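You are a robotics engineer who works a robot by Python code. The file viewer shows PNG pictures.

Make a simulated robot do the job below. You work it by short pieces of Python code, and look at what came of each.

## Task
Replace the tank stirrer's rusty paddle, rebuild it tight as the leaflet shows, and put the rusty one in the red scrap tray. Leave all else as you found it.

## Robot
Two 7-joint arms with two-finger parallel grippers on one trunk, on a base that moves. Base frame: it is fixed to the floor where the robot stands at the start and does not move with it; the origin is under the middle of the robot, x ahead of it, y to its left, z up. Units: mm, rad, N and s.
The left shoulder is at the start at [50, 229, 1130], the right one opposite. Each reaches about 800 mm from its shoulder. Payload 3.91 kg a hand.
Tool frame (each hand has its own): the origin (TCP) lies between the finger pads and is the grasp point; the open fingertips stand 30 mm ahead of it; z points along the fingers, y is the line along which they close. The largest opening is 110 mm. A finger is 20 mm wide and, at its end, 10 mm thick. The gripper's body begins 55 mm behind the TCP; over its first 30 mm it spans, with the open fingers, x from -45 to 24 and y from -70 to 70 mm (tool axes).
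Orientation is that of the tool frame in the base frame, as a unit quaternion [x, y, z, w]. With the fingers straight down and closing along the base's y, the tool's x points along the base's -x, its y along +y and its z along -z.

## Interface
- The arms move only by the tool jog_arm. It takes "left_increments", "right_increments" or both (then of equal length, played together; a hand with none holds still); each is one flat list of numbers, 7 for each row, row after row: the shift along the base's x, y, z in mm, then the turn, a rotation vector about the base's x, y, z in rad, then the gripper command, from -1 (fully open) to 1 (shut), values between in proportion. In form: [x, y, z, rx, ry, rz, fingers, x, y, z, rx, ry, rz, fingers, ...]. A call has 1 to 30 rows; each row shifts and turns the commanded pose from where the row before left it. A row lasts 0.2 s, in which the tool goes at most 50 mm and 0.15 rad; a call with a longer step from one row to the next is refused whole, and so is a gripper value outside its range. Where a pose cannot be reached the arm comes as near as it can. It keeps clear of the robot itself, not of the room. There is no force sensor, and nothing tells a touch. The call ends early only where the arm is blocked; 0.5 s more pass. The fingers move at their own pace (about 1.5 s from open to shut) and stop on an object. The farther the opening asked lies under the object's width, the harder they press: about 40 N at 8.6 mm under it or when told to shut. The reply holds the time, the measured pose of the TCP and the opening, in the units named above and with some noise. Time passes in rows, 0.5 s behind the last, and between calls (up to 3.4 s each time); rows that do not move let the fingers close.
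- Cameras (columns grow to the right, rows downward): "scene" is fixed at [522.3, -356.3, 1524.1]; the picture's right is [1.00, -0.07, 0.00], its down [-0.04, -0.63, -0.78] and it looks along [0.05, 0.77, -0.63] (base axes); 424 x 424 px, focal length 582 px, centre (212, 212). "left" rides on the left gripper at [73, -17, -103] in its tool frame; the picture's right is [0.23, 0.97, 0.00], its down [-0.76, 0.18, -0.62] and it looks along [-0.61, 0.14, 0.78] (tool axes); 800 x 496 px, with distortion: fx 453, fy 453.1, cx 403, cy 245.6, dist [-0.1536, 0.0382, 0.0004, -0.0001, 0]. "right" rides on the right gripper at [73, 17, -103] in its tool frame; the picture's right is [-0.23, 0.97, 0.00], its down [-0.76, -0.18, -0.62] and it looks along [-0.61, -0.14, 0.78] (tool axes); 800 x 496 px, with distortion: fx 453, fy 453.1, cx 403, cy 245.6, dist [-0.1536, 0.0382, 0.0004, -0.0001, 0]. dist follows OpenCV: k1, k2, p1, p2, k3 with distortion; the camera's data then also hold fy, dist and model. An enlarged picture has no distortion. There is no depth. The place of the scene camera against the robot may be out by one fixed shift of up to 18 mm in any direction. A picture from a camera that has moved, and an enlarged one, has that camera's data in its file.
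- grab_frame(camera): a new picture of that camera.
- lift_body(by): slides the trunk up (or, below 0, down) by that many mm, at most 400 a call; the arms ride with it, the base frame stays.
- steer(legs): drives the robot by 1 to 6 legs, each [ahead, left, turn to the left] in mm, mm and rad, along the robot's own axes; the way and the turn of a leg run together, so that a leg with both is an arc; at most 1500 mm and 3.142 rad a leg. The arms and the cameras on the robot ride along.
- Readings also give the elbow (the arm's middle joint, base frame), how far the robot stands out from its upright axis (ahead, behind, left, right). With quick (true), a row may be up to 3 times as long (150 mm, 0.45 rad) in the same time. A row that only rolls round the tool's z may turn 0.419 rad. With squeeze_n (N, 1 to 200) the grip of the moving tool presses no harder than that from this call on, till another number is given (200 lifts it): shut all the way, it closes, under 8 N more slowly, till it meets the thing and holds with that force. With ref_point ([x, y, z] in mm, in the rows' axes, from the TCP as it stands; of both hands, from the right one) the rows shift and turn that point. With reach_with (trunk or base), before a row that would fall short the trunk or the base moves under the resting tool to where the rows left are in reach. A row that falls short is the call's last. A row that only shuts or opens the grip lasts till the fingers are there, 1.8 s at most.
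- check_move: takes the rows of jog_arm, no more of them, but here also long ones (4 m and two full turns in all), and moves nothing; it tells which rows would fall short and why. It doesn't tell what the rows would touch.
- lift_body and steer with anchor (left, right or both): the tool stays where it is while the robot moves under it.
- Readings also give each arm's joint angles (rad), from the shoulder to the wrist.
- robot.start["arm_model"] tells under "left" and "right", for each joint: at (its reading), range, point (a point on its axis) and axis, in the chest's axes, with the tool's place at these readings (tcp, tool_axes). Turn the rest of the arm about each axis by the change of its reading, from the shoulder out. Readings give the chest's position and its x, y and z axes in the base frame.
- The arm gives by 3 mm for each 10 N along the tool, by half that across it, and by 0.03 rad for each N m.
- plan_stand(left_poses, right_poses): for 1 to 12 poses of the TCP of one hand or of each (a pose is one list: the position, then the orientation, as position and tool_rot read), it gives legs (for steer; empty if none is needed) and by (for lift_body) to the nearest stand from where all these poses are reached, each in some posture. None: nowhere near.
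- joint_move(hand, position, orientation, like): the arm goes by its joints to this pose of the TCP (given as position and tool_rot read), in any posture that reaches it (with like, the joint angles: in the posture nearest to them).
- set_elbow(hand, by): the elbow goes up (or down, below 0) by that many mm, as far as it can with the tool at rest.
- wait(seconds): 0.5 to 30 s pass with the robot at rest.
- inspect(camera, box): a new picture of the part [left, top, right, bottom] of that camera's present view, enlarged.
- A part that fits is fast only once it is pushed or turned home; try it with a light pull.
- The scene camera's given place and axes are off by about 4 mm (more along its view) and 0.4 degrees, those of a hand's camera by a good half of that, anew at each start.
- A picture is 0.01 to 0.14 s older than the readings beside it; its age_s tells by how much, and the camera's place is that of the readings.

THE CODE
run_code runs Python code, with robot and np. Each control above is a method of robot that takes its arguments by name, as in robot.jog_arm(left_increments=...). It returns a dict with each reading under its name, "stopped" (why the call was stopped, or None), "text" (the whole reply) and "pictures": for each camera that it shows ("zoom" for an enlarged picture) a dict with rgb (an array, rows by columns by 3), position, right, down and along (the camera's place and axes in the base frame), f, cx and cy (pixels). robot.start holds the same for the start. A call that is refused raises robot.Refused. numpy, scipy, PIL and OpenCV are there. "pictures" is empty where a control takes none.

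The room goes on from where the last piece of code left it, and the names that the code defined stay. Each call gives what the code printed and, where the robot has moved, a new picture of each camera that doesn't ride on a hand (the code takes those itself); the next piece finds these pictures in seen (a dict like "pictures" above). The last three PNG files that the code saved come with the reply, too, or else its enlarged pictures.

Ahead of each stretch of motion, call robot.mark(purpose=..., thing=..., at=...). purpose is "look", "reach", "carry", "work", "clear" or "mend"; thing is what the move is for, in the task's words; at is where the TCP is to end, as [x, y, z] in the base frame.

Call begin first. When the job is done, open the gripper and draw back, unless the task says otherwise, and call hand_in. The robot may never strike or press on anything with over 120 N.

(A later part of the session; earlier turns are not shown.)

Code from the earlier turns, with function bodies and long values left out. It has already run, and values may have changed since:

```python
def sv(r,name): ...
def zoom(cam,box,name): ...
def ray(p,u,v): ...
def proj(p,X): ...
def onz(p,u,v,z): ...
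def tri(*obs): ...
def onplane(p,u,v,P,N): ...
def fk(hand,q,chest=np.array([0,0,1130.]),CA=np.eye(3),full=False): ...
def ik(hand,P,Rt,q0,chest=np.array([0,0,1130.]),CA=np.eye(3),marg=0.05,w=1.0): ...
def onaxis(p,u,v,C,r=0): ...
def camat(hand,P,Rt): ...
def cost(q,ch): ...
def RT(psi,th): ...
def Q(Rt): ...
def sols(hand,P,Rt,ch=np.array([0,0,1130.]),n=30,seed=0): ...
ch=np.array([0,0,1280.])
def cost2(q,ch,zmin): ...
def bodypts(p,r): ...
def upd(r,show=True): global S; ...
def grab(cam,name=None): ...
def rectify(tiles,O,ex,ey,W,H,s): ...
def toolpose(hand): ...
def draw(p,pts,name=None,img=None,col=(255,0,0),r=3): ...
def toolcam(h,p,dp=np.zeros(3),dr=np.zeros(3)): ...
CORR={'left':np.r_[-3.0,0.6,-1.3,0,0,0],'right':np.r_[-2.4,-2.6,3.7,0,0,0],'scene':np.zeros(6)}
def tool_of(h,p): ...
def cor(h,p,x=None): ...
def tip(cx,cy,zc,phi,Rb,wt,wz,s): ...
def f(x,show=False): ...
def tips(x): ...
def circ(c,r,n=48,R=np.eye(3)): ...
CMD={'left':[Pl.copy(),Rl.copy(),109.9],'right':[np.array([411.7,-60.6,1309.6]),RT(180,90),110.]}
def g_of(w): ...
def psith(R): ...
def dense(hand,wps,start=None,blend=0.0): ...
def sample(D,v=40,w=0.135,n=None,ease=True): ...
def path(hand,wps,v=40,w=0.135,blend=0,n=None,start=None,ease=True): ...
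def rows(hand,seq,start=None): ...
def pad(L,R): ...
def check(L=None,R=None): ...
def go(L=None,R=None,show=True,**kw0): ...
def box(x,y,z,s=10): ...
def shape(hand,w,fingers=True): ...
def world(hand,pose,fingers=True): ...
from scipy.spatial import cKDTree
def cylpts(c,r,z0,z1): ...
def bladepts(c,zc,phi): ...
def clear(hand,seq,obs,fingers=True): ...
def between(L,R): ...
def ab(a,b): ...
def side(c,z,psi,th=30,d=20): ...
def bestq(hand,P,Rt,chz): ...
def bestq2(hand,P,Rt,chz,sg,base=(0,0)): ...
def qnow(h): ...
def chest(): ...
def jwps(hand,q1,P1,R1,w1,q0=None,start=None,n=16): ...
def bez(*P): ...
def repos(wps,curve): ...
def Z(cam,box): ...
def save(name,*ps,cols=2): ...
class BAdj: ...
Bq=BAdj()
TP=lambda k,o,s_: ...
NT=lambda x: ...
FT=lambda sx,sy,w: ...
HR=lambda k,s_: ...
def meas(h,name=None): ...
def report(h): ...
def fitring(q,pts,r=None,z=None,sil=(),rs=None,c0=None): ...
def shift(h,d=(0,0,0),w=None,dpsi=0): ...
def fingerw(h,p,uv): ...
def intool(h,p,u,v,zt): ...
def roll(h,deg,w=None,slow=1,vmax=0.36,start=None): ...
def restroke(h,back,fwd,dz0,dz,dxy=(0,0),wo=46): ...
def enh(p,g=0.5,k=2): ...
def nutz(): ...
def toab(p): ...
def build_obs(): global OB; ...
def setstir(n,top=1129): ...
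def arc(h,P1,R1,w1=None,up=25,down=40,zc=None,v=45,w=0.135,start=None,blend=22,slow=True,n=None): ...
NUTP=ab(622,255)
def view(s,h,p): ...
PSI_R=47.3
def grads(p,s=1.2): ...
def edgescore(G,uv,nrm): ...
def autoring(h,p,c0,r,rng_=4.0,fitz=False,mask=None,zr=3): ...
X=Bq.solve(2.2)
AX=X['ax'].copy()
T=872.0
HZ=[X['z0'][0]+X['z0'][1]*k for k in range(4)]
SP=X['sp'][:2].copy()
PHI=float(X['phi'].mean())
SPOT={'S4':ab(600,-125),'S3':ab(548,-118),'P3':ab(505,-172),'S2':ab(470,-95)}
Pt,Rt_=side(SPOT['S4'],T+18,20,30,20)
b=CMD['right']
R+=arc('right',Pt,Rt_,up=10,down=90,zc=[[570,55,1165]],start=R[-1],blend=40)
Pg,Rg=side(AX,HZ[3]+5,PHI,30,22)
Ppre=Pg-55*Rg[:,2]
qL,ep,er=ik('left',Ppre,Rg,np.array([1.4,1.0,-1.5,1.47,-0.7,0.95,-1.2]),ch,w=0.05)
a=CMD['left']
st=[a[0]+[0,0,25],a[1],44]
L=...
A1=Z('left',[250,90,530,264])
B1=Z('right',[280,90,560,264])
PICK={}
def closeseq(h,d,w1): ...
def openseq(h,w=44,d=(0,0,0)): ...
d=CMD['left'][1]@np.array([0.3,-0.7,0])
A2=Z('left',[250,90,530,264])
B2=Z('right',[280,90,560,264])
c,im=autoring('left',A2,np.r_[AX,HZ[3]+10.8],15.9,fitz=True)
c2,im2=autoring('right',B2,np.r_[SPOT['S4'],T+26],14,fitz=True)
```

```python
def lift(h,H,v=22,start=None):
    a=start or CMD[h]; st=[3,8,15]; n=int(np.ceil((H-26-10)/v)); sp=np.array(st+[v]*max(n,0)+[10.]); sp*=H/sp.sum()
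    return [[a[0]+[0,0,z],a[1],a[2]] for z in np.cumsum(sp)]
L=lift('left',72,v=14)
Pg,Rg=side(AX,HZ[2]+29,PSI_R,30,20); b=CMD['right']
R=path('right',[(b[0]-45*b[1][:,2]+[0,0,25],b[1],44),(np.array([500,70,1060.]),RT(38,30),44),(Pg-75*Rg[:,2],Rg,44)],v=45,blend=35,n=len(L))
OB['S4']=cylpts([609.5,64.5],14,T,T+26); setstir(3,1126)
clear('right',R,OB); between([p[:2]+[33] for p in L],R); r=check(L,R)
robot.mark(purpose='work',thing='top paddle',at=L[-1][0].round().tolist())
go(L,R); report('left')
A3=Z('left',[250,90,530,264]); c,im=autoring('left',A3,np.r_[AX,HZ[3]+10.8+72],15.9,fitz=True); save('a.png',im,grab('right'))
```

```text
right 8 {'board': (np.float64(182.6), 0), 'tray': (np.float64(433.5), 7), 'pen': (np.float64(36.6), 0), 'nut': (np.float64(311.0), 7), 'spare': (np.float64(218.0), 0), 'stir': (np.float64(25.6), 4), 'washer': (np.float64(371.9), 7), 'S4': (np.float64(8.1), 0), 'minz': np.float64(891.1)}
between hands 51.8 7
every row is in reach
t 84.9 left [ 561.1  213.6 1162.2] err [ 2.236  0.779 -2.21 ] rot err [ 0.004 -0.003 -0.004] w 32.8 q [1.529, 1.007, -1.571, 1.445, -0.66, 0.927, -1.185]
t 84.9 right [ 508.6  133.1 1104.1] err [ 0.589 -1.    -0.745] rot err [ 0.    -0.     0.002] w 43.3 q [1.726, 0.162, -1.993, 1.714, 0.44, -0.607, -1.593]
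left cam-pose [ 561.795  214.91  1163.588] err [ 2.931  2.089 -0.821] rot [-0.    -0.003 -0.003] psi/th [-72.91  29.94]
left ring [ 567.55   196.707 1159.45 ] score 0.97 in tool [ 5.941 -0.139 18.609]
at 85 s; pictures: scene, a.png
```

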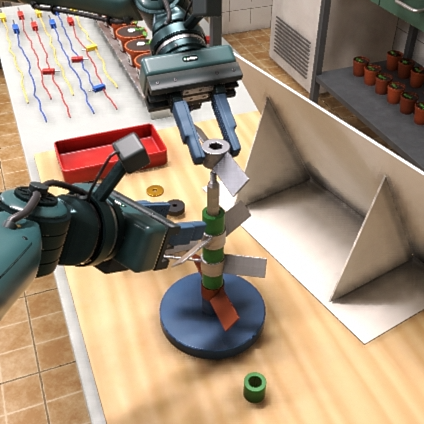

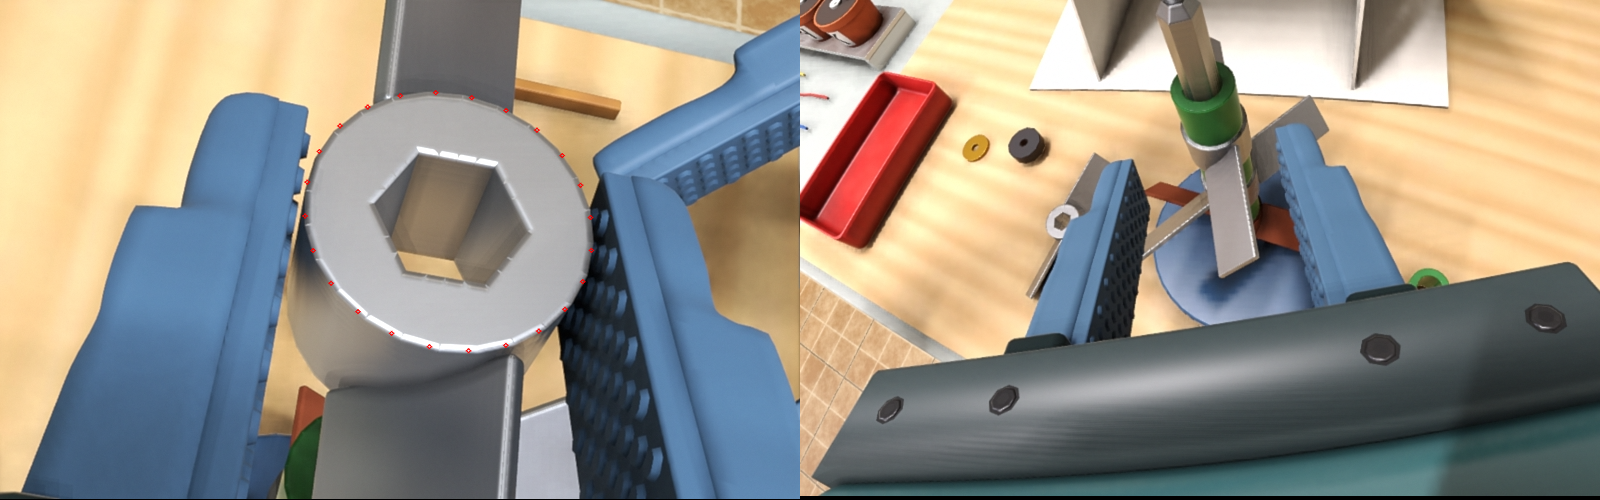

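```python
def heldpaddle(d=22,dz=-4,th=30):
    R_=RT(0,th); c=d*R_[:,2]+[0,0,dz]; pts=np.vstack([cylpts([0,0],16,-11,11),bladepts([0,0],0,0)])+c; return pts@R_
def heldspacer(d=20,dz=-5,th=30):
    R_=RT(0,th); c=d*R_[:,2]+[0,0,dz]; return (cylpts([0,0],14,-13,13)+c)@R_
def clearheld(seq,held,obs):
    out={}
    for n_,pts in obs.items():
        t=cKDTree(pts); d=[t.query(p[0]+held@p[1].T)[0].min() for p in seq]; out[n_]=(round(float(min(d)),1),int(np.argmin(d)))
    print('held',out)
def clear(hand,seq,obs,fingers=True):
    out={}
    for n_,pts in obs.items():
        t=cKDTree(pts); d=[t.query(world(hand,p,fingers))[0].min() for p in seq]
        if min(d)<60: out[n_]=(round(float(min(d)),1),int(np.argmin(d)))
    out['minz']=round(float(min(world(hand,p,fingers)[:,2].min() for p in seq)),1); print(hand,len(seq),out)
def W(seq,w): return [[p[0],p[1],w if p[2]==0 else p[2]] for p in seq]
SPOT['P4']=ab(495,268); SPOT['P2']=ab(492,342)
Pt,Rt_=side(SPOT['P4'],T+14.8,12,30,22)
L=arc('left',Pt,Rt_,up=3,down=70,zc=[[500,320,1160],[420,385,1080]],blend=40)
R=[list(CMD['right'])]*5+path('right',[(Pg,Rg,44)],v=20)
clear('left',W(L,33),OB); clearheld(L,heldpaddle(),OB); clear('right',R,OB); between(W(L,33),R); r=check(L,R)
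```

```text
left 16 {'spare': (58.9, 15), 'stir': (23.5, 0), 'minz': 874.1}
held {'board': (142.4, 4), 'tray': (125.3, 15), 'pen': (322.2, 0), 'nut': (39.7, 15), 'spare': (68.1, 12), 'stir': (13.7, 2), 'washer': (57.3, 15), 'S4': (253.8, 0)}
right 10 {'stir': (7.7, 9), 'minz': 1043.7}
between hands 55.2 0
every row is in reach
at 85 s; pictures: scene
```

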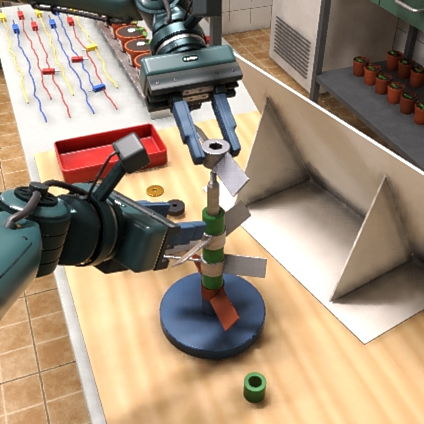

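```python
L=arc('left',Pt,Rt_,up=8,down=70,zc=[[500,320,1170],[420,385,1080]],blend=40)
r=check(L,R); assert 'every row' in r['text']
robot.mark(purpose='carry',thing='top paddle',at=Pt.round().tolist())
go(L,R); report('left'); report('right')
A1=Z('left',[250,90,530,264]); B1=Z('right',[280,90,560,264])
c,im=autoring('left',A1,np.r_[SPOT['P4'],T+22],15.9,fitz=True); c2,im2=autoring('right',B1,np.r_[AX,HZ[2]+37],14,fitz=True); save('a.png',im,im2)
```

```text
every row is in reach
t 89.8 left [372.3 404.1 898.3] err [1.436 1.95  0.5  ] rot err [ 0.006  0.002 -0.007] w 32.8 q [-0.401, 1.246, -0.511, 2.023, -0.63, -0.791, -1.229]
t 89.8 right [ 552.   182.3 1068.2] err [-0.059  0.466  0.855] rot err [ 0.    -0.     0.002] w 43.3 q [1.621, -0.035, -2.03, 1.356, 0.464, -0.466, -1.632]
left cam-pose [370.429 403.78  897.151] err [-0.435  1.63  -0.649] rot [ 0.005  0.002 -0.007] psi/th [11.6  30.05]
right cam-pose [ 553.279  181.93  1068.223] err [1.219 0.096 0.878] rot [ 0.002 -0.003 -0.   ] psi/th [47.29 29.83]
left ring [390.375 407.747 891.   ] score 0.95 in tool [ 4.861  0.154 20.683]
right ring [ 565.714  193.977 1065.345] score 0.76 in tool [ 6.1    0.962 16.429]
at 90 s; pictures: scene, a.png
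```

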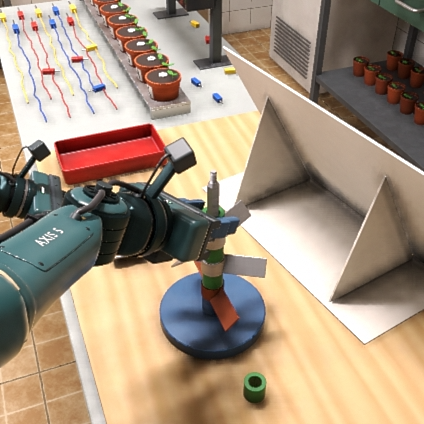

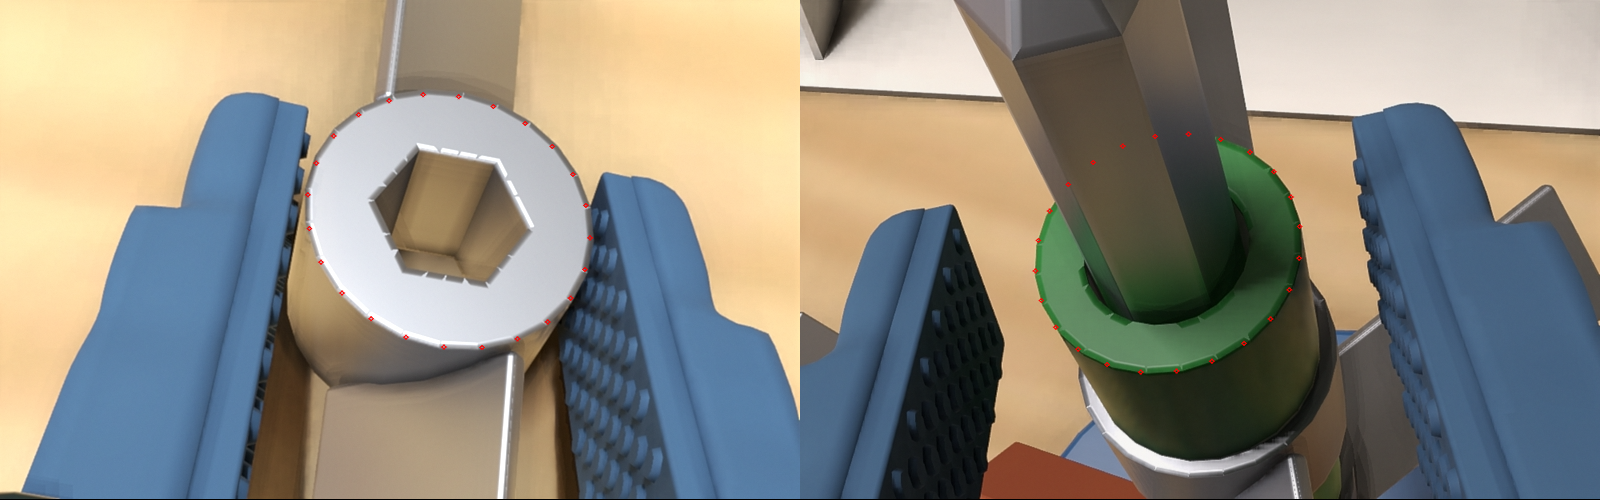

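```python
d=CMD['right'][1]@np.array([-0.3,1.1,0.3])
robot.mark(purpose='reach',thing='third spacer',at=(CMD['right'][0]+d).round().tolist())
go(openseq('left',48),closeseq('right',d,31))
PICK['P4']=[CMD['left'][0].copy(),CMD['left'][1].copy()]
A2=Z('left',[250,90,530,264]); B2=Z('right',[280,90,560,264])
c,im=autoring('left',A2,np.r_[SPOT['P4'],T+21.5],15.9); c2,im2=autoring('right',B2,np.r_[AX,HZ[2]+37],14,fitz=True)
OB['P4']=np.vstack([cylpts(c,16,T,T+22),bladepts(c,T+11,12)])
robot.mark(purpose='work',thing='third spacer',at=(CMD['right'][0]+[0,0,100]).round().tolist())
go(R=lift('right',100,v=20)); report('right')
B3=Z('right',[280,90,560,264]); c3,im3=autoring('right',B3,np.r_[AX,HZ[2]+137],14,fitz=True); save('a.png',im,im2,im3)
```

```text
t 91.0 left [372.3 402.7 895.7] err [ 1.436  0.55  -2.1  ] rot err [ 0.006  0.002 -0.004] w 47.5 q [-0.4, 1.243, -0.513, 2.019, -0.634, -0.791, -1.229]
t 91.0 right [ 552.9  181.5 1067.1] err [-0.042  0.332  0.165] rot err [ 0.    -0.     0.002] w 25.6 q [1.62, -0.033, -2.03, 1.353, 0.461, -0.463, -1.632]
left ring [391.297 407.491 893.5  ] score 0.86 in tool [ 7.113 -0.177 18.087]
right ring [ 565.67   193.346 1064.845] score 0.71 in tool [ 6.449 -0.225 15.799]
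t 93.1 right [ 551.   181.3 1168.4] err [-1.942  0.132  1.465] rot err [ 0.    -0.     0.002] w 25.6 q [1.925, -0.035, -2.072, 1.436, 0.806, -0.417, -1.707]
right cam-pose [ 551.956  180.587 1169.479] err [-0.986 -0.582  2.544] rot [ 0.001 -0.002 -0.   ] psi/th [47.3  29.88]
right ring [ 563.42   193.389 1166.845] score 0.94 in tool [ 6.277 -0.259 16.211]
at 93 s; pictures: scene, a.png
```

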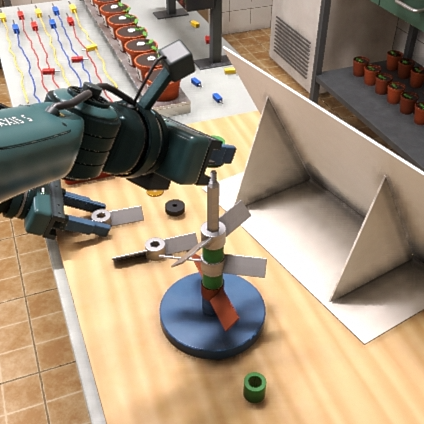

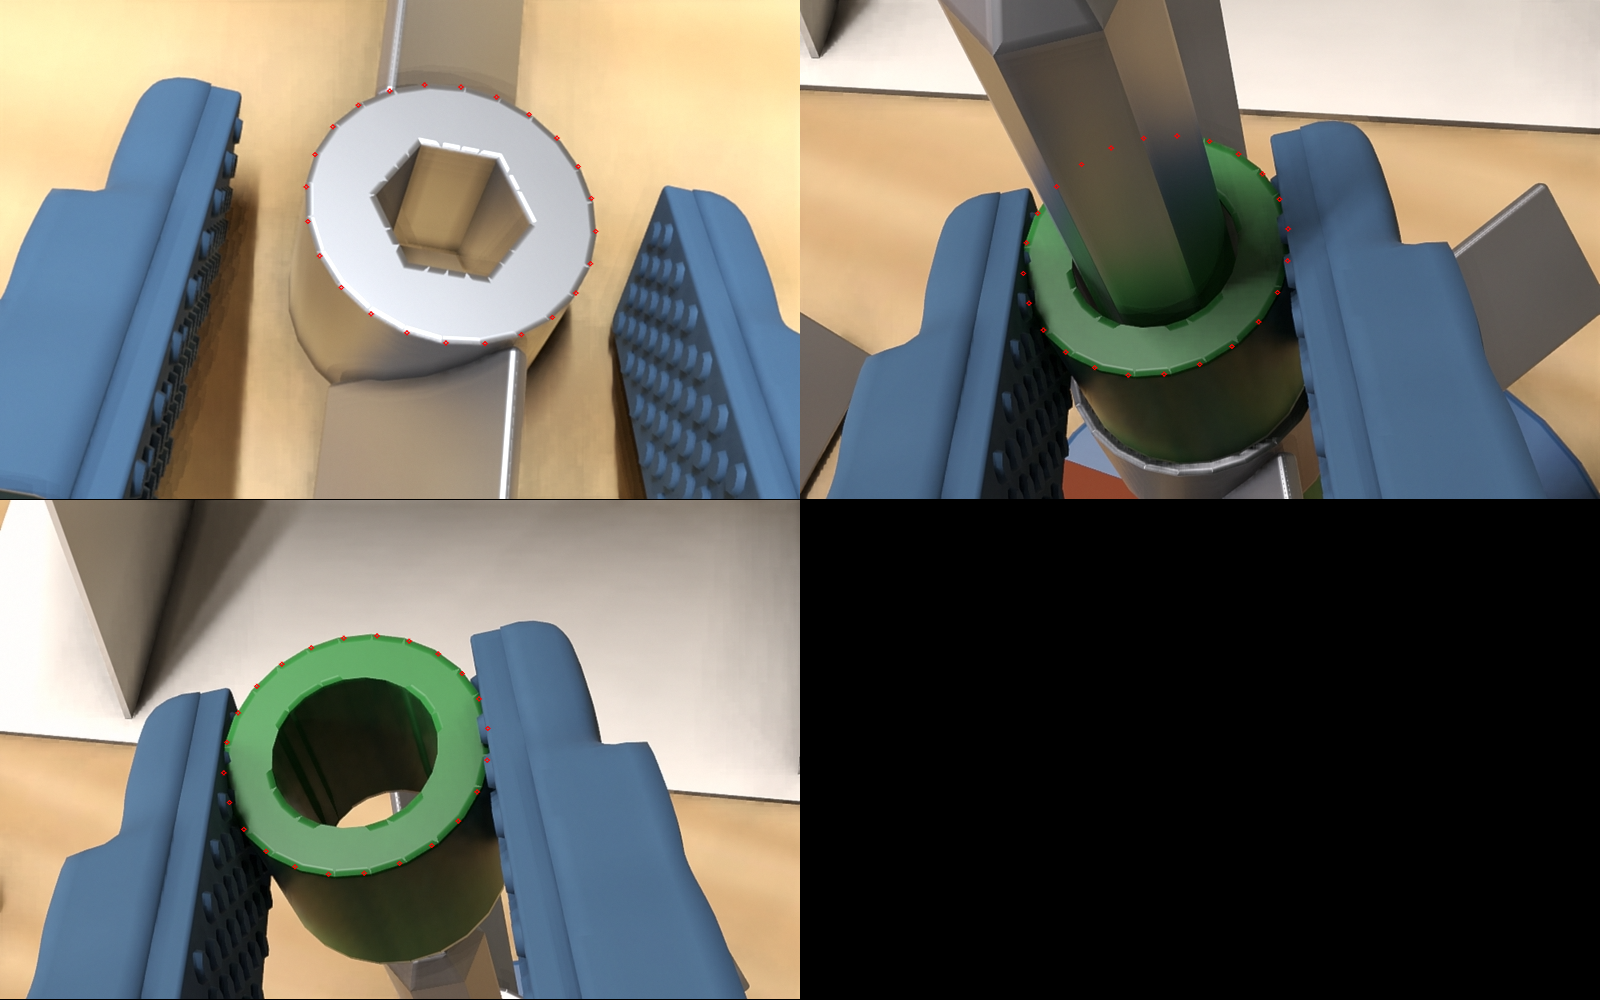

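```python
Pt,Rt_=side(SPOT['S3'],T+18,20,30,20)
R=arc('right',Pt,Rt_,up=4,down=90,zc=[[530,55,1165]],blend=40)
clear('right',W(R,26),OB); clearheld(R,heldspacer(),OB); r=check(R=R); assert 'every row' in r['text']
robot.mark(purpose='carry',thing='third spacer',at=Pt.round().tolist())
go(R=R)
robot.mark(purpose='clear',thing='third spacer',at=Pt.round().tolist())
go(R=openseq('right')[:2]); PICK['S3']=[CMD['right'][0].copy(),CMD['right'][1].copy()]
B2=Z('right',[280,90,560,264]); c2,im2=autoring('right',B2,np.r_[SPOT['S3'],T+25.5],14,fitz=True); OB['S3']=cylpts(c2,14,T,T+26); save('a.png',im2)
Pg,Rg=side(AX,HZ[2]+5,PHI+120,30,22); b=CMD['right']
R=path('right',[(b[0]-45*b[1][:,2]+[0,0,25],b[1],46),(np.array([480,70,1030.]),RT(38,30),48),(Pg-70*Rg[:,2],Rg,48),(Pg,Rg,46)],v=42,blend=30)
clear('right',R,OB); r=check(R=R)
```

```text
right 12 {'pen': (47.8, 11), 'stir': (21.6, 0), 'S4': (24.7, 11), 'minz': 876.3}
held {'board': (179.9, 0), 'tray': (460.5, 0), 'pen': (95.0, 10), 'nut': (342.6, 0), 'spare': (256.2, 11), 'stir': (16.0, 0), 'washer': (402.7, 0), 'S4': (24.8, 11), 'P4': (357.1, 10)}
every row is in reach
t 95.8 right [543.2  48.1 899.5] err [ 1.79 -0.78 -0.5 ] rot err [ 0.003 -0.003  0.   ] w 25.6 q [1.269, 0.094, -2.162, 1.386, -0.03, -0.922, -1.119]
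t 96.8 right [543.2  47.9 899.4] err [ 1.79 -0.98 -0.6 ] rot err [ 0.003 -0.003  0.   ] w 43.8 q [1.269, 0.096, -2.162, 1.386, -0.03, -0.922, -1.119]
right ring [558.328  54.416 896.5  ] score 0.98 in tool [ 6.875 -0.27  15.263]
right 9 {'stir': (7.0, 8), 'S4': (39.9, 0), 'S3': (8.5, 0), 'minz': 891.2}
every row is in reach
at 97 s; pictures: scene, a.png
```

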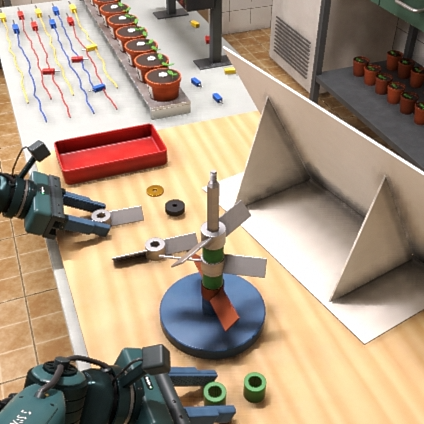

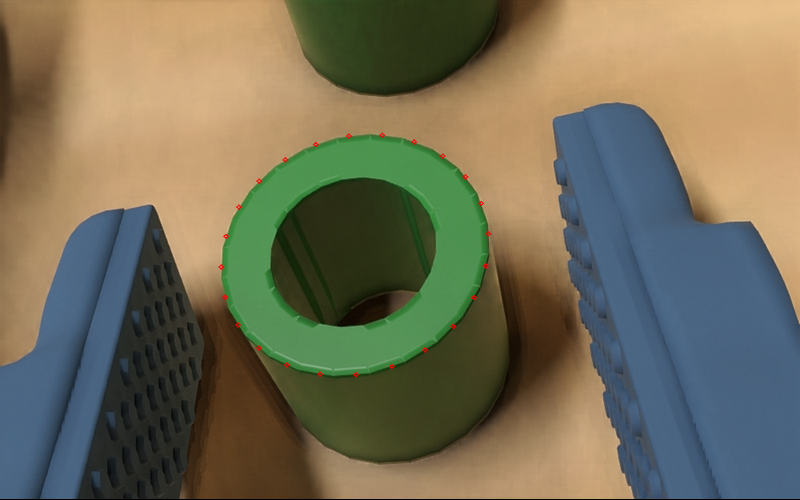

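```python
robot.mark(purpose='reach',thing='third paddle',at=Pg.round().tolist())
go(R=R); report('right')
B1=Z('right',[280,90,560,264]); c,im=autoring('right',B1,np.r_[AX,HZ[2]+10.8],15.9); save('a.png',im,grab('right'))
```

```text
t 99.4 right [ 550.2  181.8 1046. ] err [-0.676  1.231  1.655] rot err [-0.001 -0.001  0.001] w 46.4 q [1.642, -0.077, -2.135, 1.34, 0.342, -0.44, -1.428]
right cam-pose [ 551.598  181.497 1046.217] err [0.722 0.928 1.872] rot [-0.002 -0.002 -0.001] psi/th [47.22 30.02]
right ring [ 565.793  194.869 1039.145] score 0.72 in tool [ 3.608  1.319 20.386]
at 99 s; pictures: scene, a.png
```

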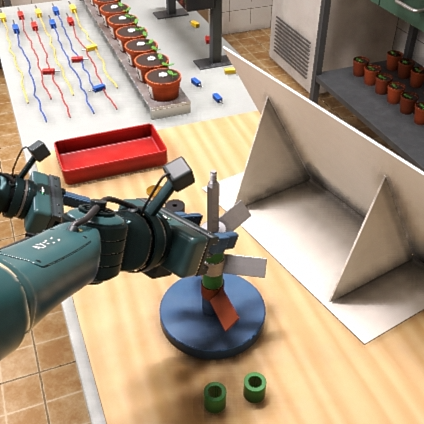

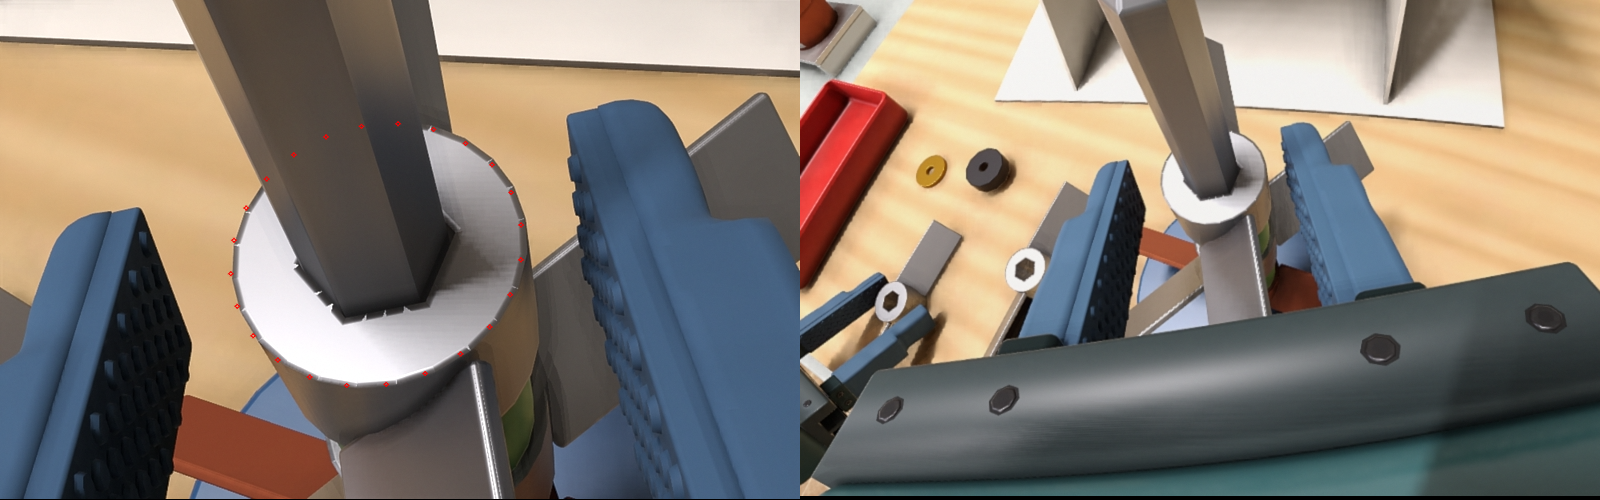

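```python
d=CMD['right'][1]@np.array([-1.0,1.35,0.7])
robot.mark(purpose='reach',thing='third paddle',at=(CMD['right'][0]+d).round().tolist())
go(R=closeseq('right',d,36))
B2=Z('right',[280,90,560,264]); c,im=autoring('right',B2,np.r_[AX,HZ[2]+10.8],15.9)
robot.mark(purpose='work',thing='third paddle',at=(CMD['right'][0]+[0,0,122]).round().tolist())
go(R=lift('right',122,v=16)); report('right')
B3=Z('right',[280,90,560,264]); P_,R_=tool_of('right',B3); c3,im3=autoring('right',B3,P_+R_@[4.5,0,19.7],15.9); save('a.png',im,im3)
```

```text
t 100.6 right [ 549.1  180.8 1044.9] err [-2.839  1.069  1.771] rot err [-0. -0. -0.] w 32.9 q [1.641, -0.073, -2.135, 1.337, 0.339, -0.436, -1.428]
right ring [ 563.817  193.915 1039.145] score 0.79 in tool [ 4.305 -0.546 20.293]
t 103.0 right [ 551.9  182.6 1166.6] err [-0.039  2.869  1.471] rot err [-0.002  0.     0.001] w 32.9 q [2.026, -0.101, -2.203, 1.436, 0.726, -0.333, -1.471]
right cam-pose [ 552.347  180.415 1165.253] err [0.407 0.684 0.125] rot [-0.002  0.001  0.001] psi/th [47.3  30.12]
right ring [ 565.598  194.854 1159.259] score 0.96 in tool [ 4.65  -0.059 19.959]
at 103 s; pictures: scene, a.png
```

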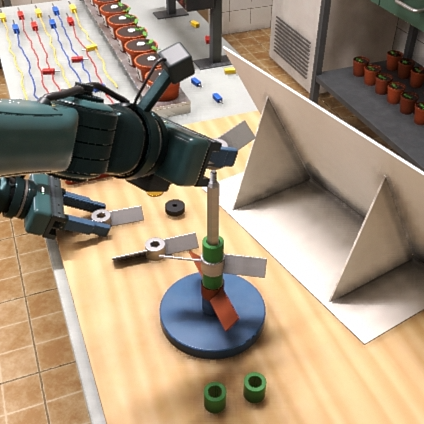

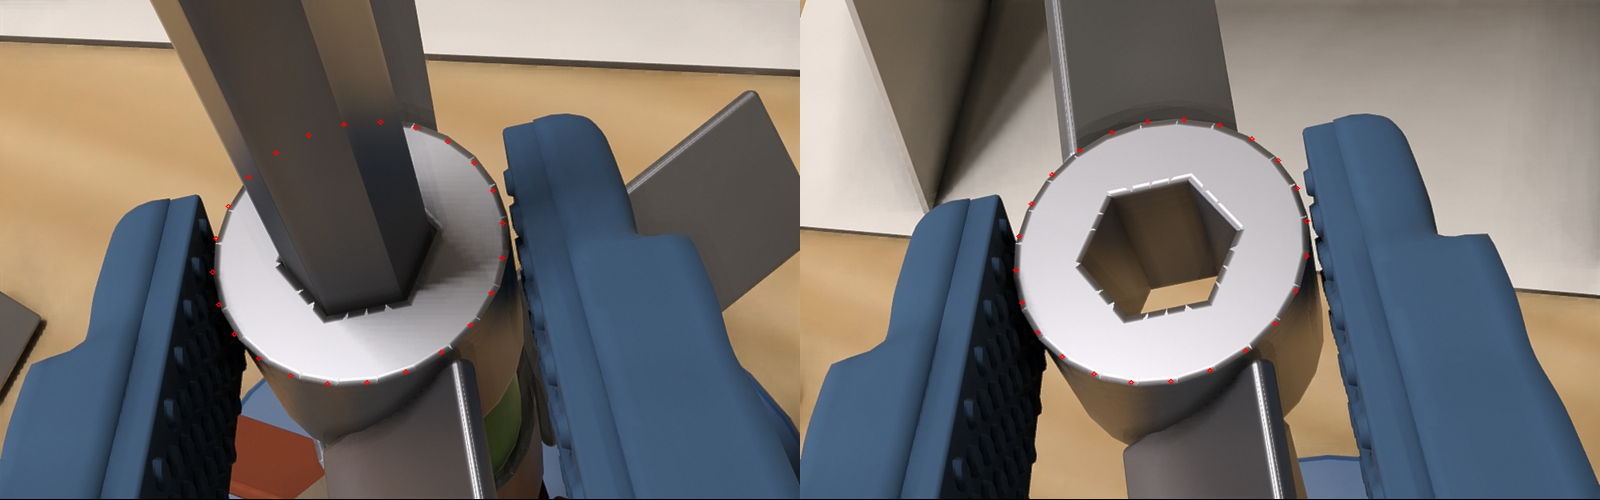

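```python
setstir(2,1126)
Pt,Rt_=side(SPOT['P3'],T+16.4,18,30,22)
R=arc('right',Pt,Rt_,up=6,down=90,zc=[[505,20,1165]],blend=40)
clear('right',W(R,33),OB); clearheld(R,heldpaddle(),OB); r=check(R=R); assert 'every row' in r['text']
robot.mark(purpose='carry',thing='third paddle',at=Pt.round().tolist())
go(R=R)
robot.mark(purpose='clear',thing='third paddle',at=Pt.round().tolist())
go(R=openseq('right',48)[:2]); PICK['P3']=[CMD['right'][0].copy(),CMD['right'][1].copy()]
B2=Z('right',[280,90,560,264]); c2,im2=autoring('right',B2,np.r_[SPOT['P3'],T+21.3],15.9); OB['P3']=np.vstack([cylpts(c2,16,T,T+22),bladepts(c2,T+11,18)]); save('a.png',im2,grab('right'))
AXR=AX+np.array([0.8,-0.75])
Pg,Rg=side(AXR,HZ[1]+29,PSI_R,30,20); b=CMD['right']
R=path('right',[(b[0]-25*b[1][:,2]+[0,0,35],b[1],48),(np.array([470,60,1010.]),RT(36,30),46),(Pg-70*Rg[:,2],Rg,44),(Pg,Rg,44)],v=42,blend=30)
clear('right',R,OB); r=check(R=R)
```

```text
right 13 {'pen': (23.9, 12), 'stir': (23.2, 0), 'S3': (27.5, 12), 'minz': 875.7}
held {'board': (124.8, 0), 'tray': (446.6, 0), 'pen': (39.1, 10), 'nut': (337.3, 0), 'spare': (287.2, 0), 'stir': (18.0, 0), 'washer': (398.2, 0), 'S4': (31.8, 12), 'P4': (356.8, 0), 'S3': (30.3, 12)}
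every row is in reach
t 105.9 right [515.4 -13.5 898. ] err [ 0.3    2.107 -1.4  ] rot err [-0.001 -0.001  0.005] w 32.9 q [1.29, 0.271, -2.204, 1.607, -0.117, -1.014, -1.068]
t 106.9 right [514.9 -13.8 898.3] err [-0.2    1.807 -1.1  ] rot err [ 0.    -0.002 -0.001] w 47.9 q [1.29, 0.271, -2.204, 1.609, -0.115, -1.019, -1.07]
right ring [534.352  -9.068 893.3  ] score 0.87 in tool [ 4.631 -0.237 20.469]
right 9 {'pen': (25.4, 0), 'stir': (7.2, 8), 'S3': (33.2, 0), 'P3': (9.2, 0), 'minz': 893.9}
every row is in reach
at 107 s; pictures: scene, a.png
```

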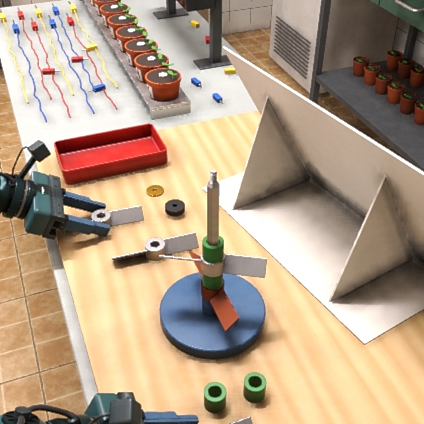

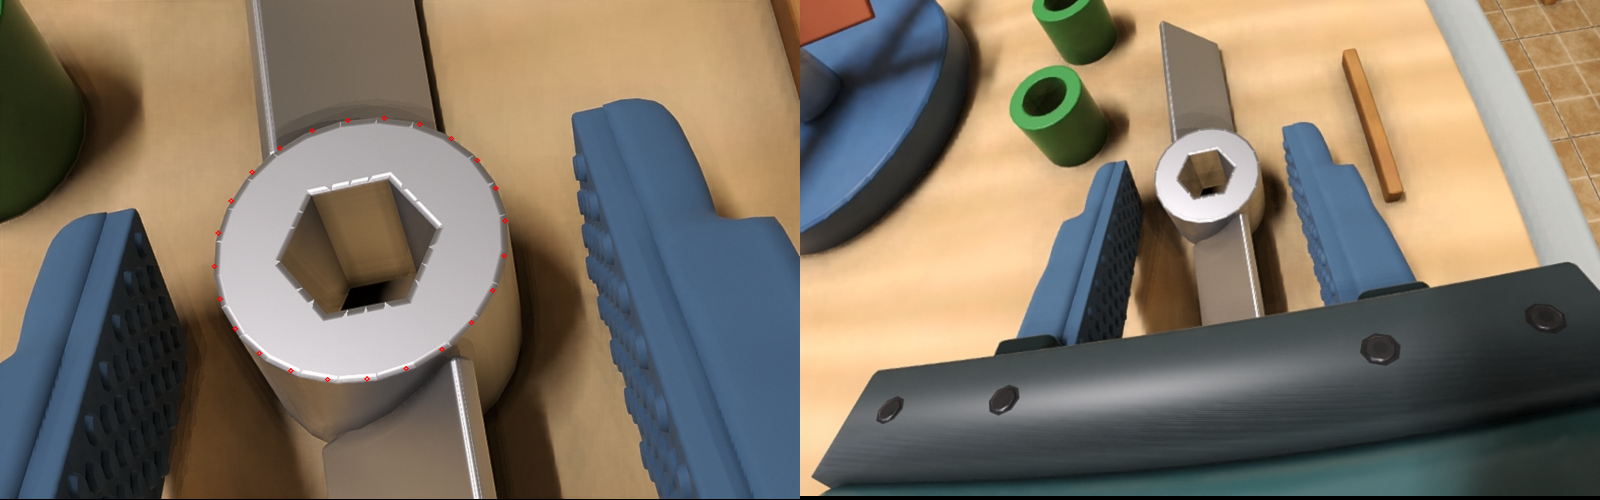

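```python
robot.mark(purpose='reach',thing='second spacer',at=Pg.round().tolist())
go(R=R); report('right')
B1=Z('right',[280,90,560,264]); c,im=autoring('right',B1,np.r_[AX,HZ[1]+37],14); C1=Z('scene',[120,130,280,290]); save('a.png',im,C1)
```

```text
t 109.3 right [ 553.7  179.  1020.3] err [ 0.841 -2.084  0.761] rot err [-0.003 -0.004  0.002] w 44.3 q [1.571, -0.084, -2.14, 1.286, 0.258, -0.429, -1.4]
right cam-pose [ 553.717  179.803 1019.363] err [ 0.858 -1.28  -0.177] rot [-0.003 -0.005 -0.001] psi/th [47.25 29.91]
right ring [ 564.887  193.766 1017.539] score 0.74 in tool [ 7.32  -1.286 16.365]
at 109 s; pictures: scene, a.png
```

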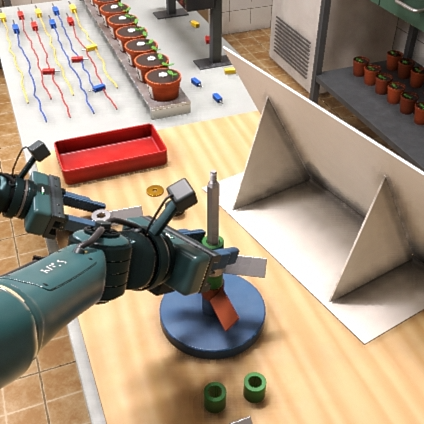

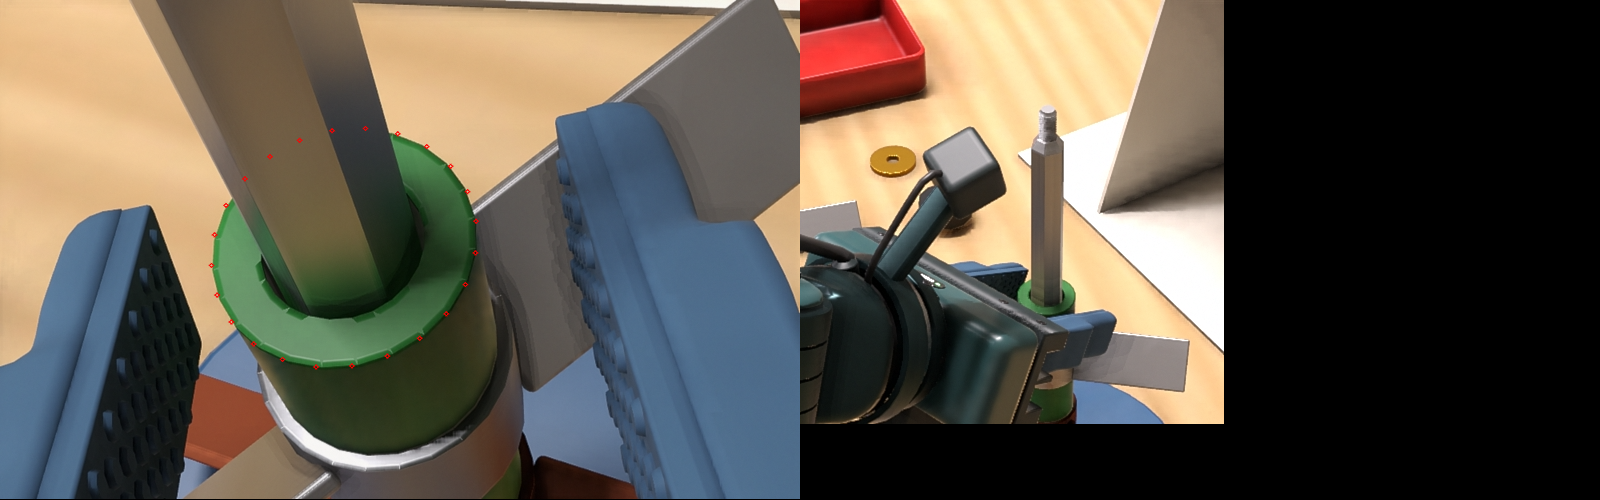

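```python
d=CMD['right'][1]@np.array([0,-1.3,0])
robot.mark(purpose='reach',thing='second spacer',at=(CMD['right'][0]+d).round().tolist())
go(R=closeseq('right',d,31))
robot.mark(purpose='work',thing='second spacer',at=(CMD['right'][0]+[0,0,148]).round().tolist())
go(R=lift('right',148,v=22)); report('right')
B3=Z('right',[280,90,560,264]); P_,R_=tool_of('right',B3); c3,im3=autoring('right',B3,P_+R_@[7,0,16],14,fitz=True); save('a.png',im3)
Pt,Rt_=side(SPOT['S2'],T+17.6,20,30,20)
R=arc('right',Pt,Rt_,up=4,down=90,zc=[[480,60,1165]],blend=40)
Pg,Rg=side(AX,HZ[1]+5,PHI+60,30,22); a=CMD['left']
L=path('left',[(a[0]-15*a[1][:,2]+[0,0,45],a[1],48),(np.array([400,320,1010.]),RT(0,30),48),(Pg-80*Rg[:,2],Rg,48),(Pg,Rg,46)],v=32,blend=30,n=15)
clear('right',W(R,26),OB); clearheld(R,heldspacer(),OB); clear('left',L,OB); between(L,W(R,26)); r=check(L,R)
```

```text
t 110.6 right [ 551.4  180.5 1020.2] err [-0.504 -1.465  0.661] rot err [-0.002 -0.005 -0.004] w 25.7 q [1.569, -0.086, -2.14, 1.288, 0.258, -0.433, -1.4]
t 113.1 right [ 552.6  183.1 1168.6] err [0.696 1.135 1.061] rot err [-0.003 -0.004  0.002] w 25.7 q [2.039, -0.113, -2.217, 1.431, 0.717, -0.325, -1.447]
right cam-pose [ 552.16   182.242 1169.245] err [0.257 0.277 1.706] rot [-0.003 -0.006 -0.001] psi/th [47.21 29.92]
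right ring [ 564.961  196.383 1165.331] score 0.94 in tool [ 6.123 -0.236 18.482]
right 12 {'stir': (24.7, 0), 'S3': (49.9, 11), 'P3': (38.7, 11), 'minz': 875.9}
held {'board': (185.5, 0), 'tray': (457.1, 0), 'pen': (120.4, 10), 'nut': (340.6, 0), 'spare': (244.8, 11), 'stir': (16.5, 0), 'washer': (400.0, 0), 'S4': (105.6, 8), 'P4': (334.8, 9), 'S3': (54.0, 8), 'P3': (53.9, 10)}
left 15 {'spare': (54.7, 0), 'stir': (7.0, 14), 'P4': (7.6, 0), 'minz': 886.9}
between hands 73.7 14
every row is in reach
at 113 s; pictures: scene, a.png
```

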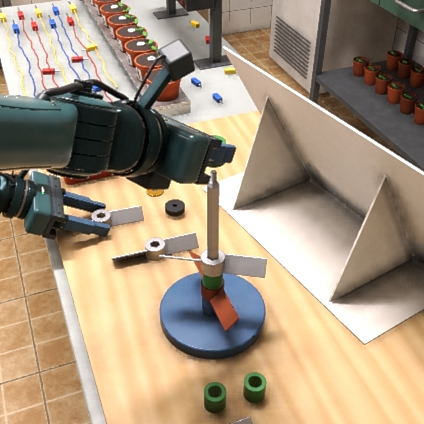

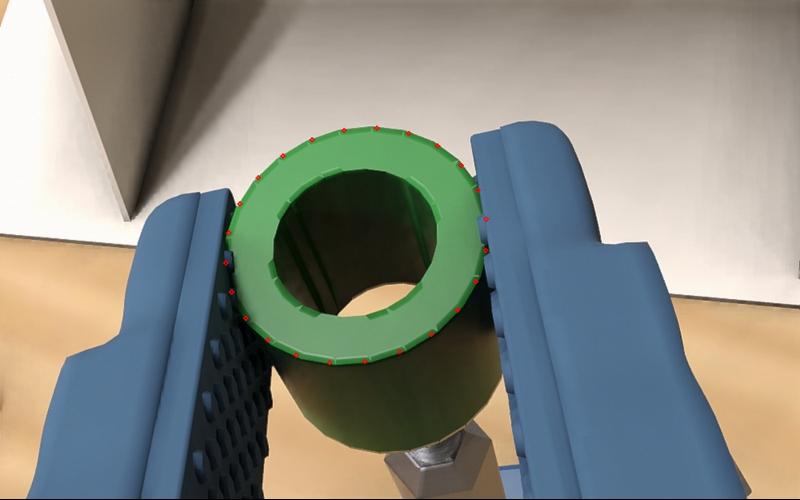

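```python
Pt,Rt_=side(SPOT['S2'],T+18.3,20,30,20)
R=arc('right',Pt,Rt_,up=4,down=90,zc=[[480,60,1165]],blend=40)
robot.mark(purpose='carry',thing='second spacer',at=Pt.round().tolist())
go(L,R); report('left')
A1=Z('left',[250,90,530,264]); B1=Z('right',[280,90,560,264])
c,im=autoring('left',A1,np.r_[AX,HZ[1]+10.8],15.9); c2,im2=autoring('right',B1,np.r_[SPOT['S2'],T+25.3],14); save('a.png',im,im2)
```

```text
t 116.3 left [546.9 198.  995.6] err [ 1.678 -0.763 -0.939] rot err [ 0.007  0.004 -0.005] w 45.8 q [0.469, 0.791, -0.803, 1.913, 0.173, -0.82, -2.309]
t 116.3 right [460.   46.2 901.5] err [-0.139 -0.786  1.2  ] rot err [ 0.004 -0.001 -0.001] w 25.7 q [1.255, 0.122, -2.204, 1.667, -0.072, -1.189, -1.082]
left cam-pose [547.332 199.14  996.309] err [ 2.111  0.377 -0.231] rot [ 0.007  0.004 -0.003] psi/th [-12.91  30.3 ]
left ring [565.978 194.139 991.339] score 0.74 in tool [ 5.446  0.736 19.162]
right ring [479.756  53.577 897.3  ] score 0.92 in tool [ 6.166 -0.233 18.266]
at 116 s; pictures: scene, a.png
```

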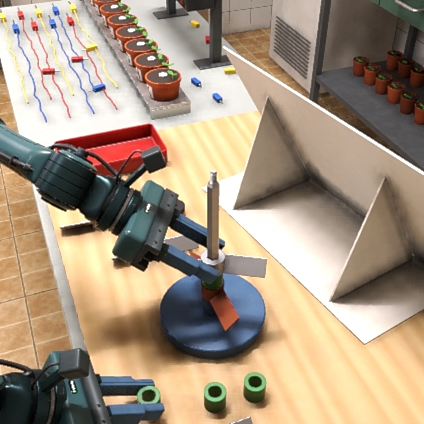

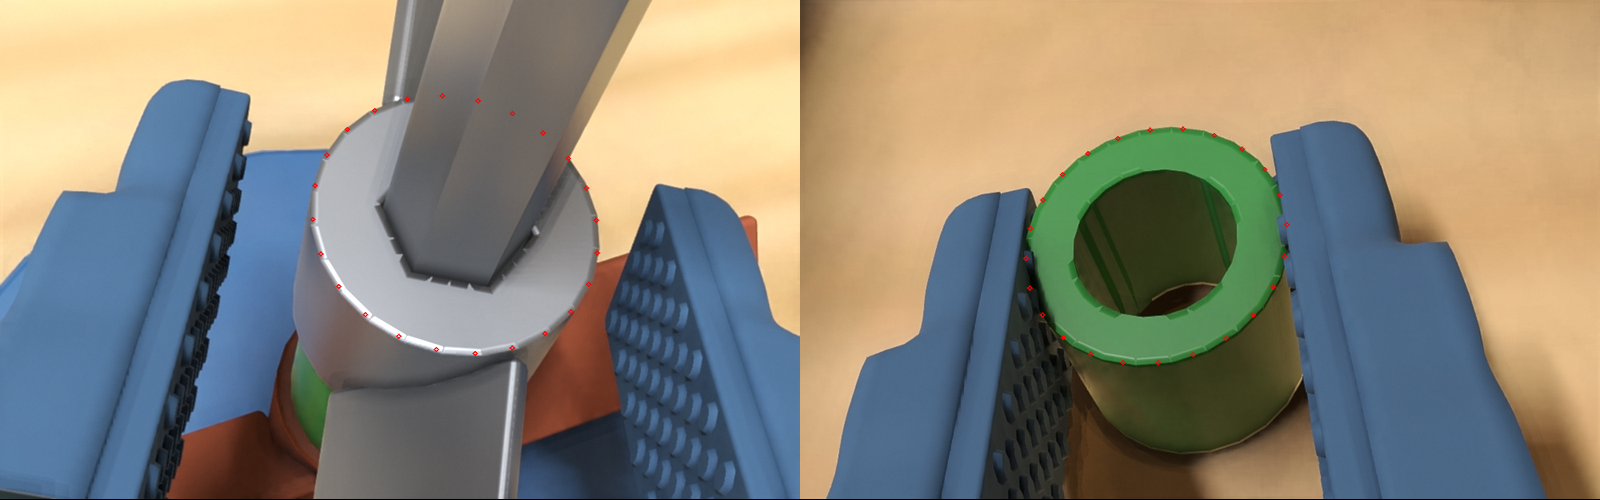

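```python
d=CMD['left'][1]@np.array([0,0.8,0])
robot.mark(purpose='reach',thing='second paddle',at=(CMD['left'][0]+d).round().tolist())
go(closeseq('left',d,36),openseq('right')); PICK['S2']=[CMD['right'][0].copy(),CMD['right'][1].copy()]
B2=Z('right',[280,90,560,264]); c2,im2=autoring('right',B2,np.r_[SPOT['S2'],T+25.3],14); OB['S2']=cylpts(c2,14,T,T+26)
L=lift('left',168,v=18); r=check(L); assert 'every row' in r['text']
robot.mark(purpose='work',thing='second paddle',at=L[-1][0].round().tolist())
go(L); report('left')
A3=Z('left',[250,90,530,264]); P_,R_=tool_of('left',A3); c3,im3=autoring('left',A3,P_+R_@[5.4,0,19.1],15.9); save('a.png',im3,im2)
```

```text
t 117.9 left [546.6 197.5 996.1] err [ 1.555 -0.483 -0.439] rot err [ 0.006  0.004 -0.004] w 32.8 q [0.471, 0.787, -0.803, 1.909, 0.175, -0.82, -2.309]
t 117.9 right [460.   46.3 901.5] err [-0.139 -0.686  1.2  ] rot err [ 0.004 -0.001 -0.001] w 43.8 q [1.255, 0.122, -2.204, 1.665, -0.072, -1.189, -1.08]
right ring [479.305  53.424 897.3  ] score 0.99 in tool [ 5.921 -0.233 17.849]
every row is in reach
t 120.7 left [ 545.8  197.  1164.9] err [ 0.755 -0.983  0.361] rot err [ 0.006 -0.002 -0.005] w 32.8 q [0.806, 0.848, -0.716, 2.108, 0.557, -1.194, -2.41]
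left cam-pose [ 546.669  197.965 1164.548] err [ 1.624 -0.018  0.009] rot [ 0.007 -0.001 -0.004] psi/th [-12.98  30.02]
left ring [ 564.704  193.97  1159.668] score 0.94 in tool [ 5.015 -0.125 18.436]
at 121 s; pictures: scene, a.png
```

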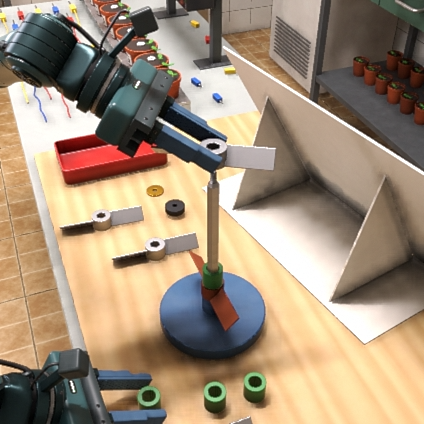

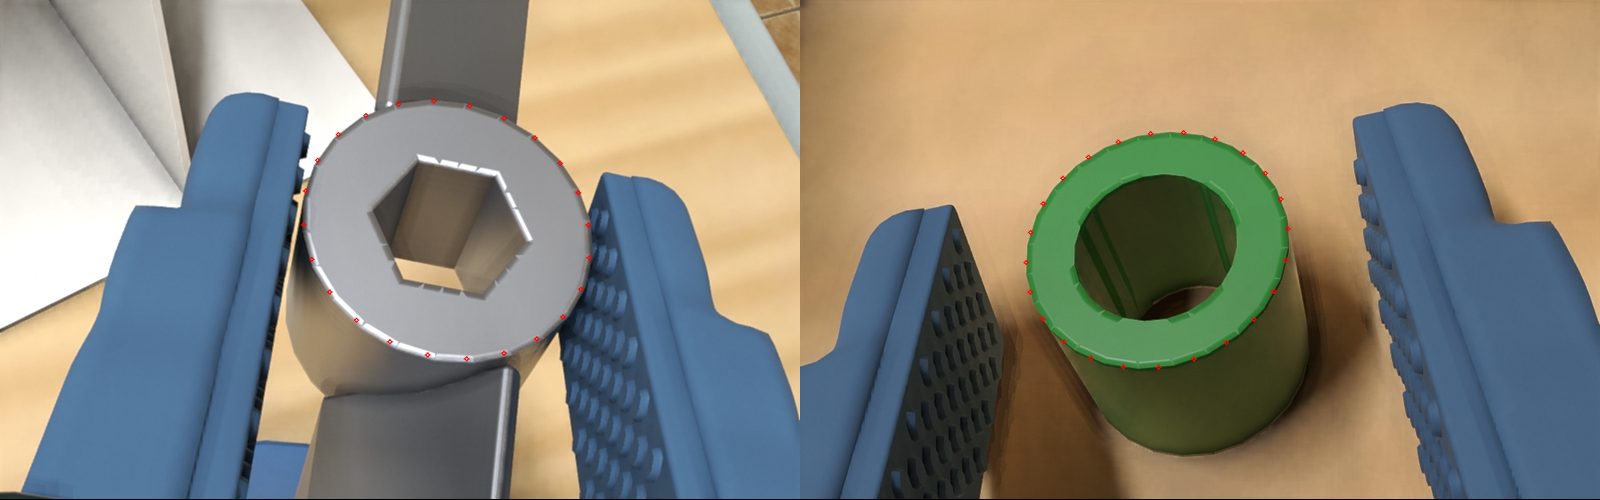

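```python
setstir(1,1126)
Pt,Rt_=side(SPOT['P2'],T+16.2,14,30,22)
L=arc('left',Pt,Rt_,up=6,down=80,zc=[[470,330,1165],[380,450,1070]],blend=40)
Pg,Rg=side(AX+[0.3,-0.3],HZ[0]+29,PSI_R,30,20); b=CMD['right']
R=[list(b)]*3+path('right',[(b[0]-20*b[1][:,2]+[0,0,40],b[1],44),(Pg-75*Rg[:,2],Rg,44),(Pg,Rg,44)],v=28,blend=30,n=len(L)-3)
clear('left',W(L,33),OB); clearheld(L,heldpaddle(),OB); clear('right',R[3:],OB); between(W(L,33),R); r=check(L,R); assert 'every row' in r['text']
robot.mark(purpose='carry',thing='second paddle',at=Pt.round().tolist())
go(L,R); report('left'); report('right')
A1=Z('left',[250,90,530,264]); B1=Z('right',[280,90,560,264])
c,im=autoring('left',A1,np.r_[SPOT['P2'],T+22],15.9); c2,im2=autoring('right',B1,np.r_[AX,HZ[0]+37],14); save('a.png',im,im2)
```

```text
left 15 {'tray': (32.2, 14), 'stir': (20.8, 0), 'P4': (24.7, 14), 'minz': 875.5}
held {'board': (118.8, 3), 'tray': (51.5, 13), 'pen': (353.3, 0), 'nut': (77.3, 13), 'spare': (144.4, 13), 'stir': (17.5, 0), 'washer': (30.5, 14), 'S4': (270.2, 0), 'P4': (41.6, 11), 'S3': (275.4, 0), 'P3': (303.5, 0), 'S2': (284.3, 0)}
right 12 {'stir': (6.4, 11), 'S3': (54.0, 0), 'P3': (36.8, 0), 'S2': (7.6, 0), 'minz': 887.2}
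between hands 170.5 0
every row is in reach
t 124.7 left [346.7 471.8 916.1] err [ 1.113  0.765 16.9  ] rot err [ 0.03  -0.022 -0.002] w 0.0 q [0.494, 1.552, -1.602, 1.981, -0.796, -0.876, -0.742]
t 124.7 right [553.3 181.  973.3] err [ 0.941 -0.534  1.566] rot err [ 0.005 -0.001  0.002] w 43.8 q [1.426, -0.115, -2.142, 1.15, 0.117, -0.387, -1.353]
left cam-pose [348.038 472.202 917.055] err [ 2.45   1.167 17.855] rot [ 0.029 -0.024 -0.003] psi/th [13.86 28.29]
right cam-pose [554.534 180.317 973.464] err [ 2.175 -1.217  1.73 ] rot [ 0.005 -0.002  0.   ] psi/th [47.31 29.73]
left ring [360.072 476.902 894.   ] score 0.16 in tool [-14.26   -1.163  22.22 ]
right ring [565.546 194.094 969.734] score 0.77 in tool [ 5.484 -1.24  17.129]
at 125 s; pictures: scene, a.png
```

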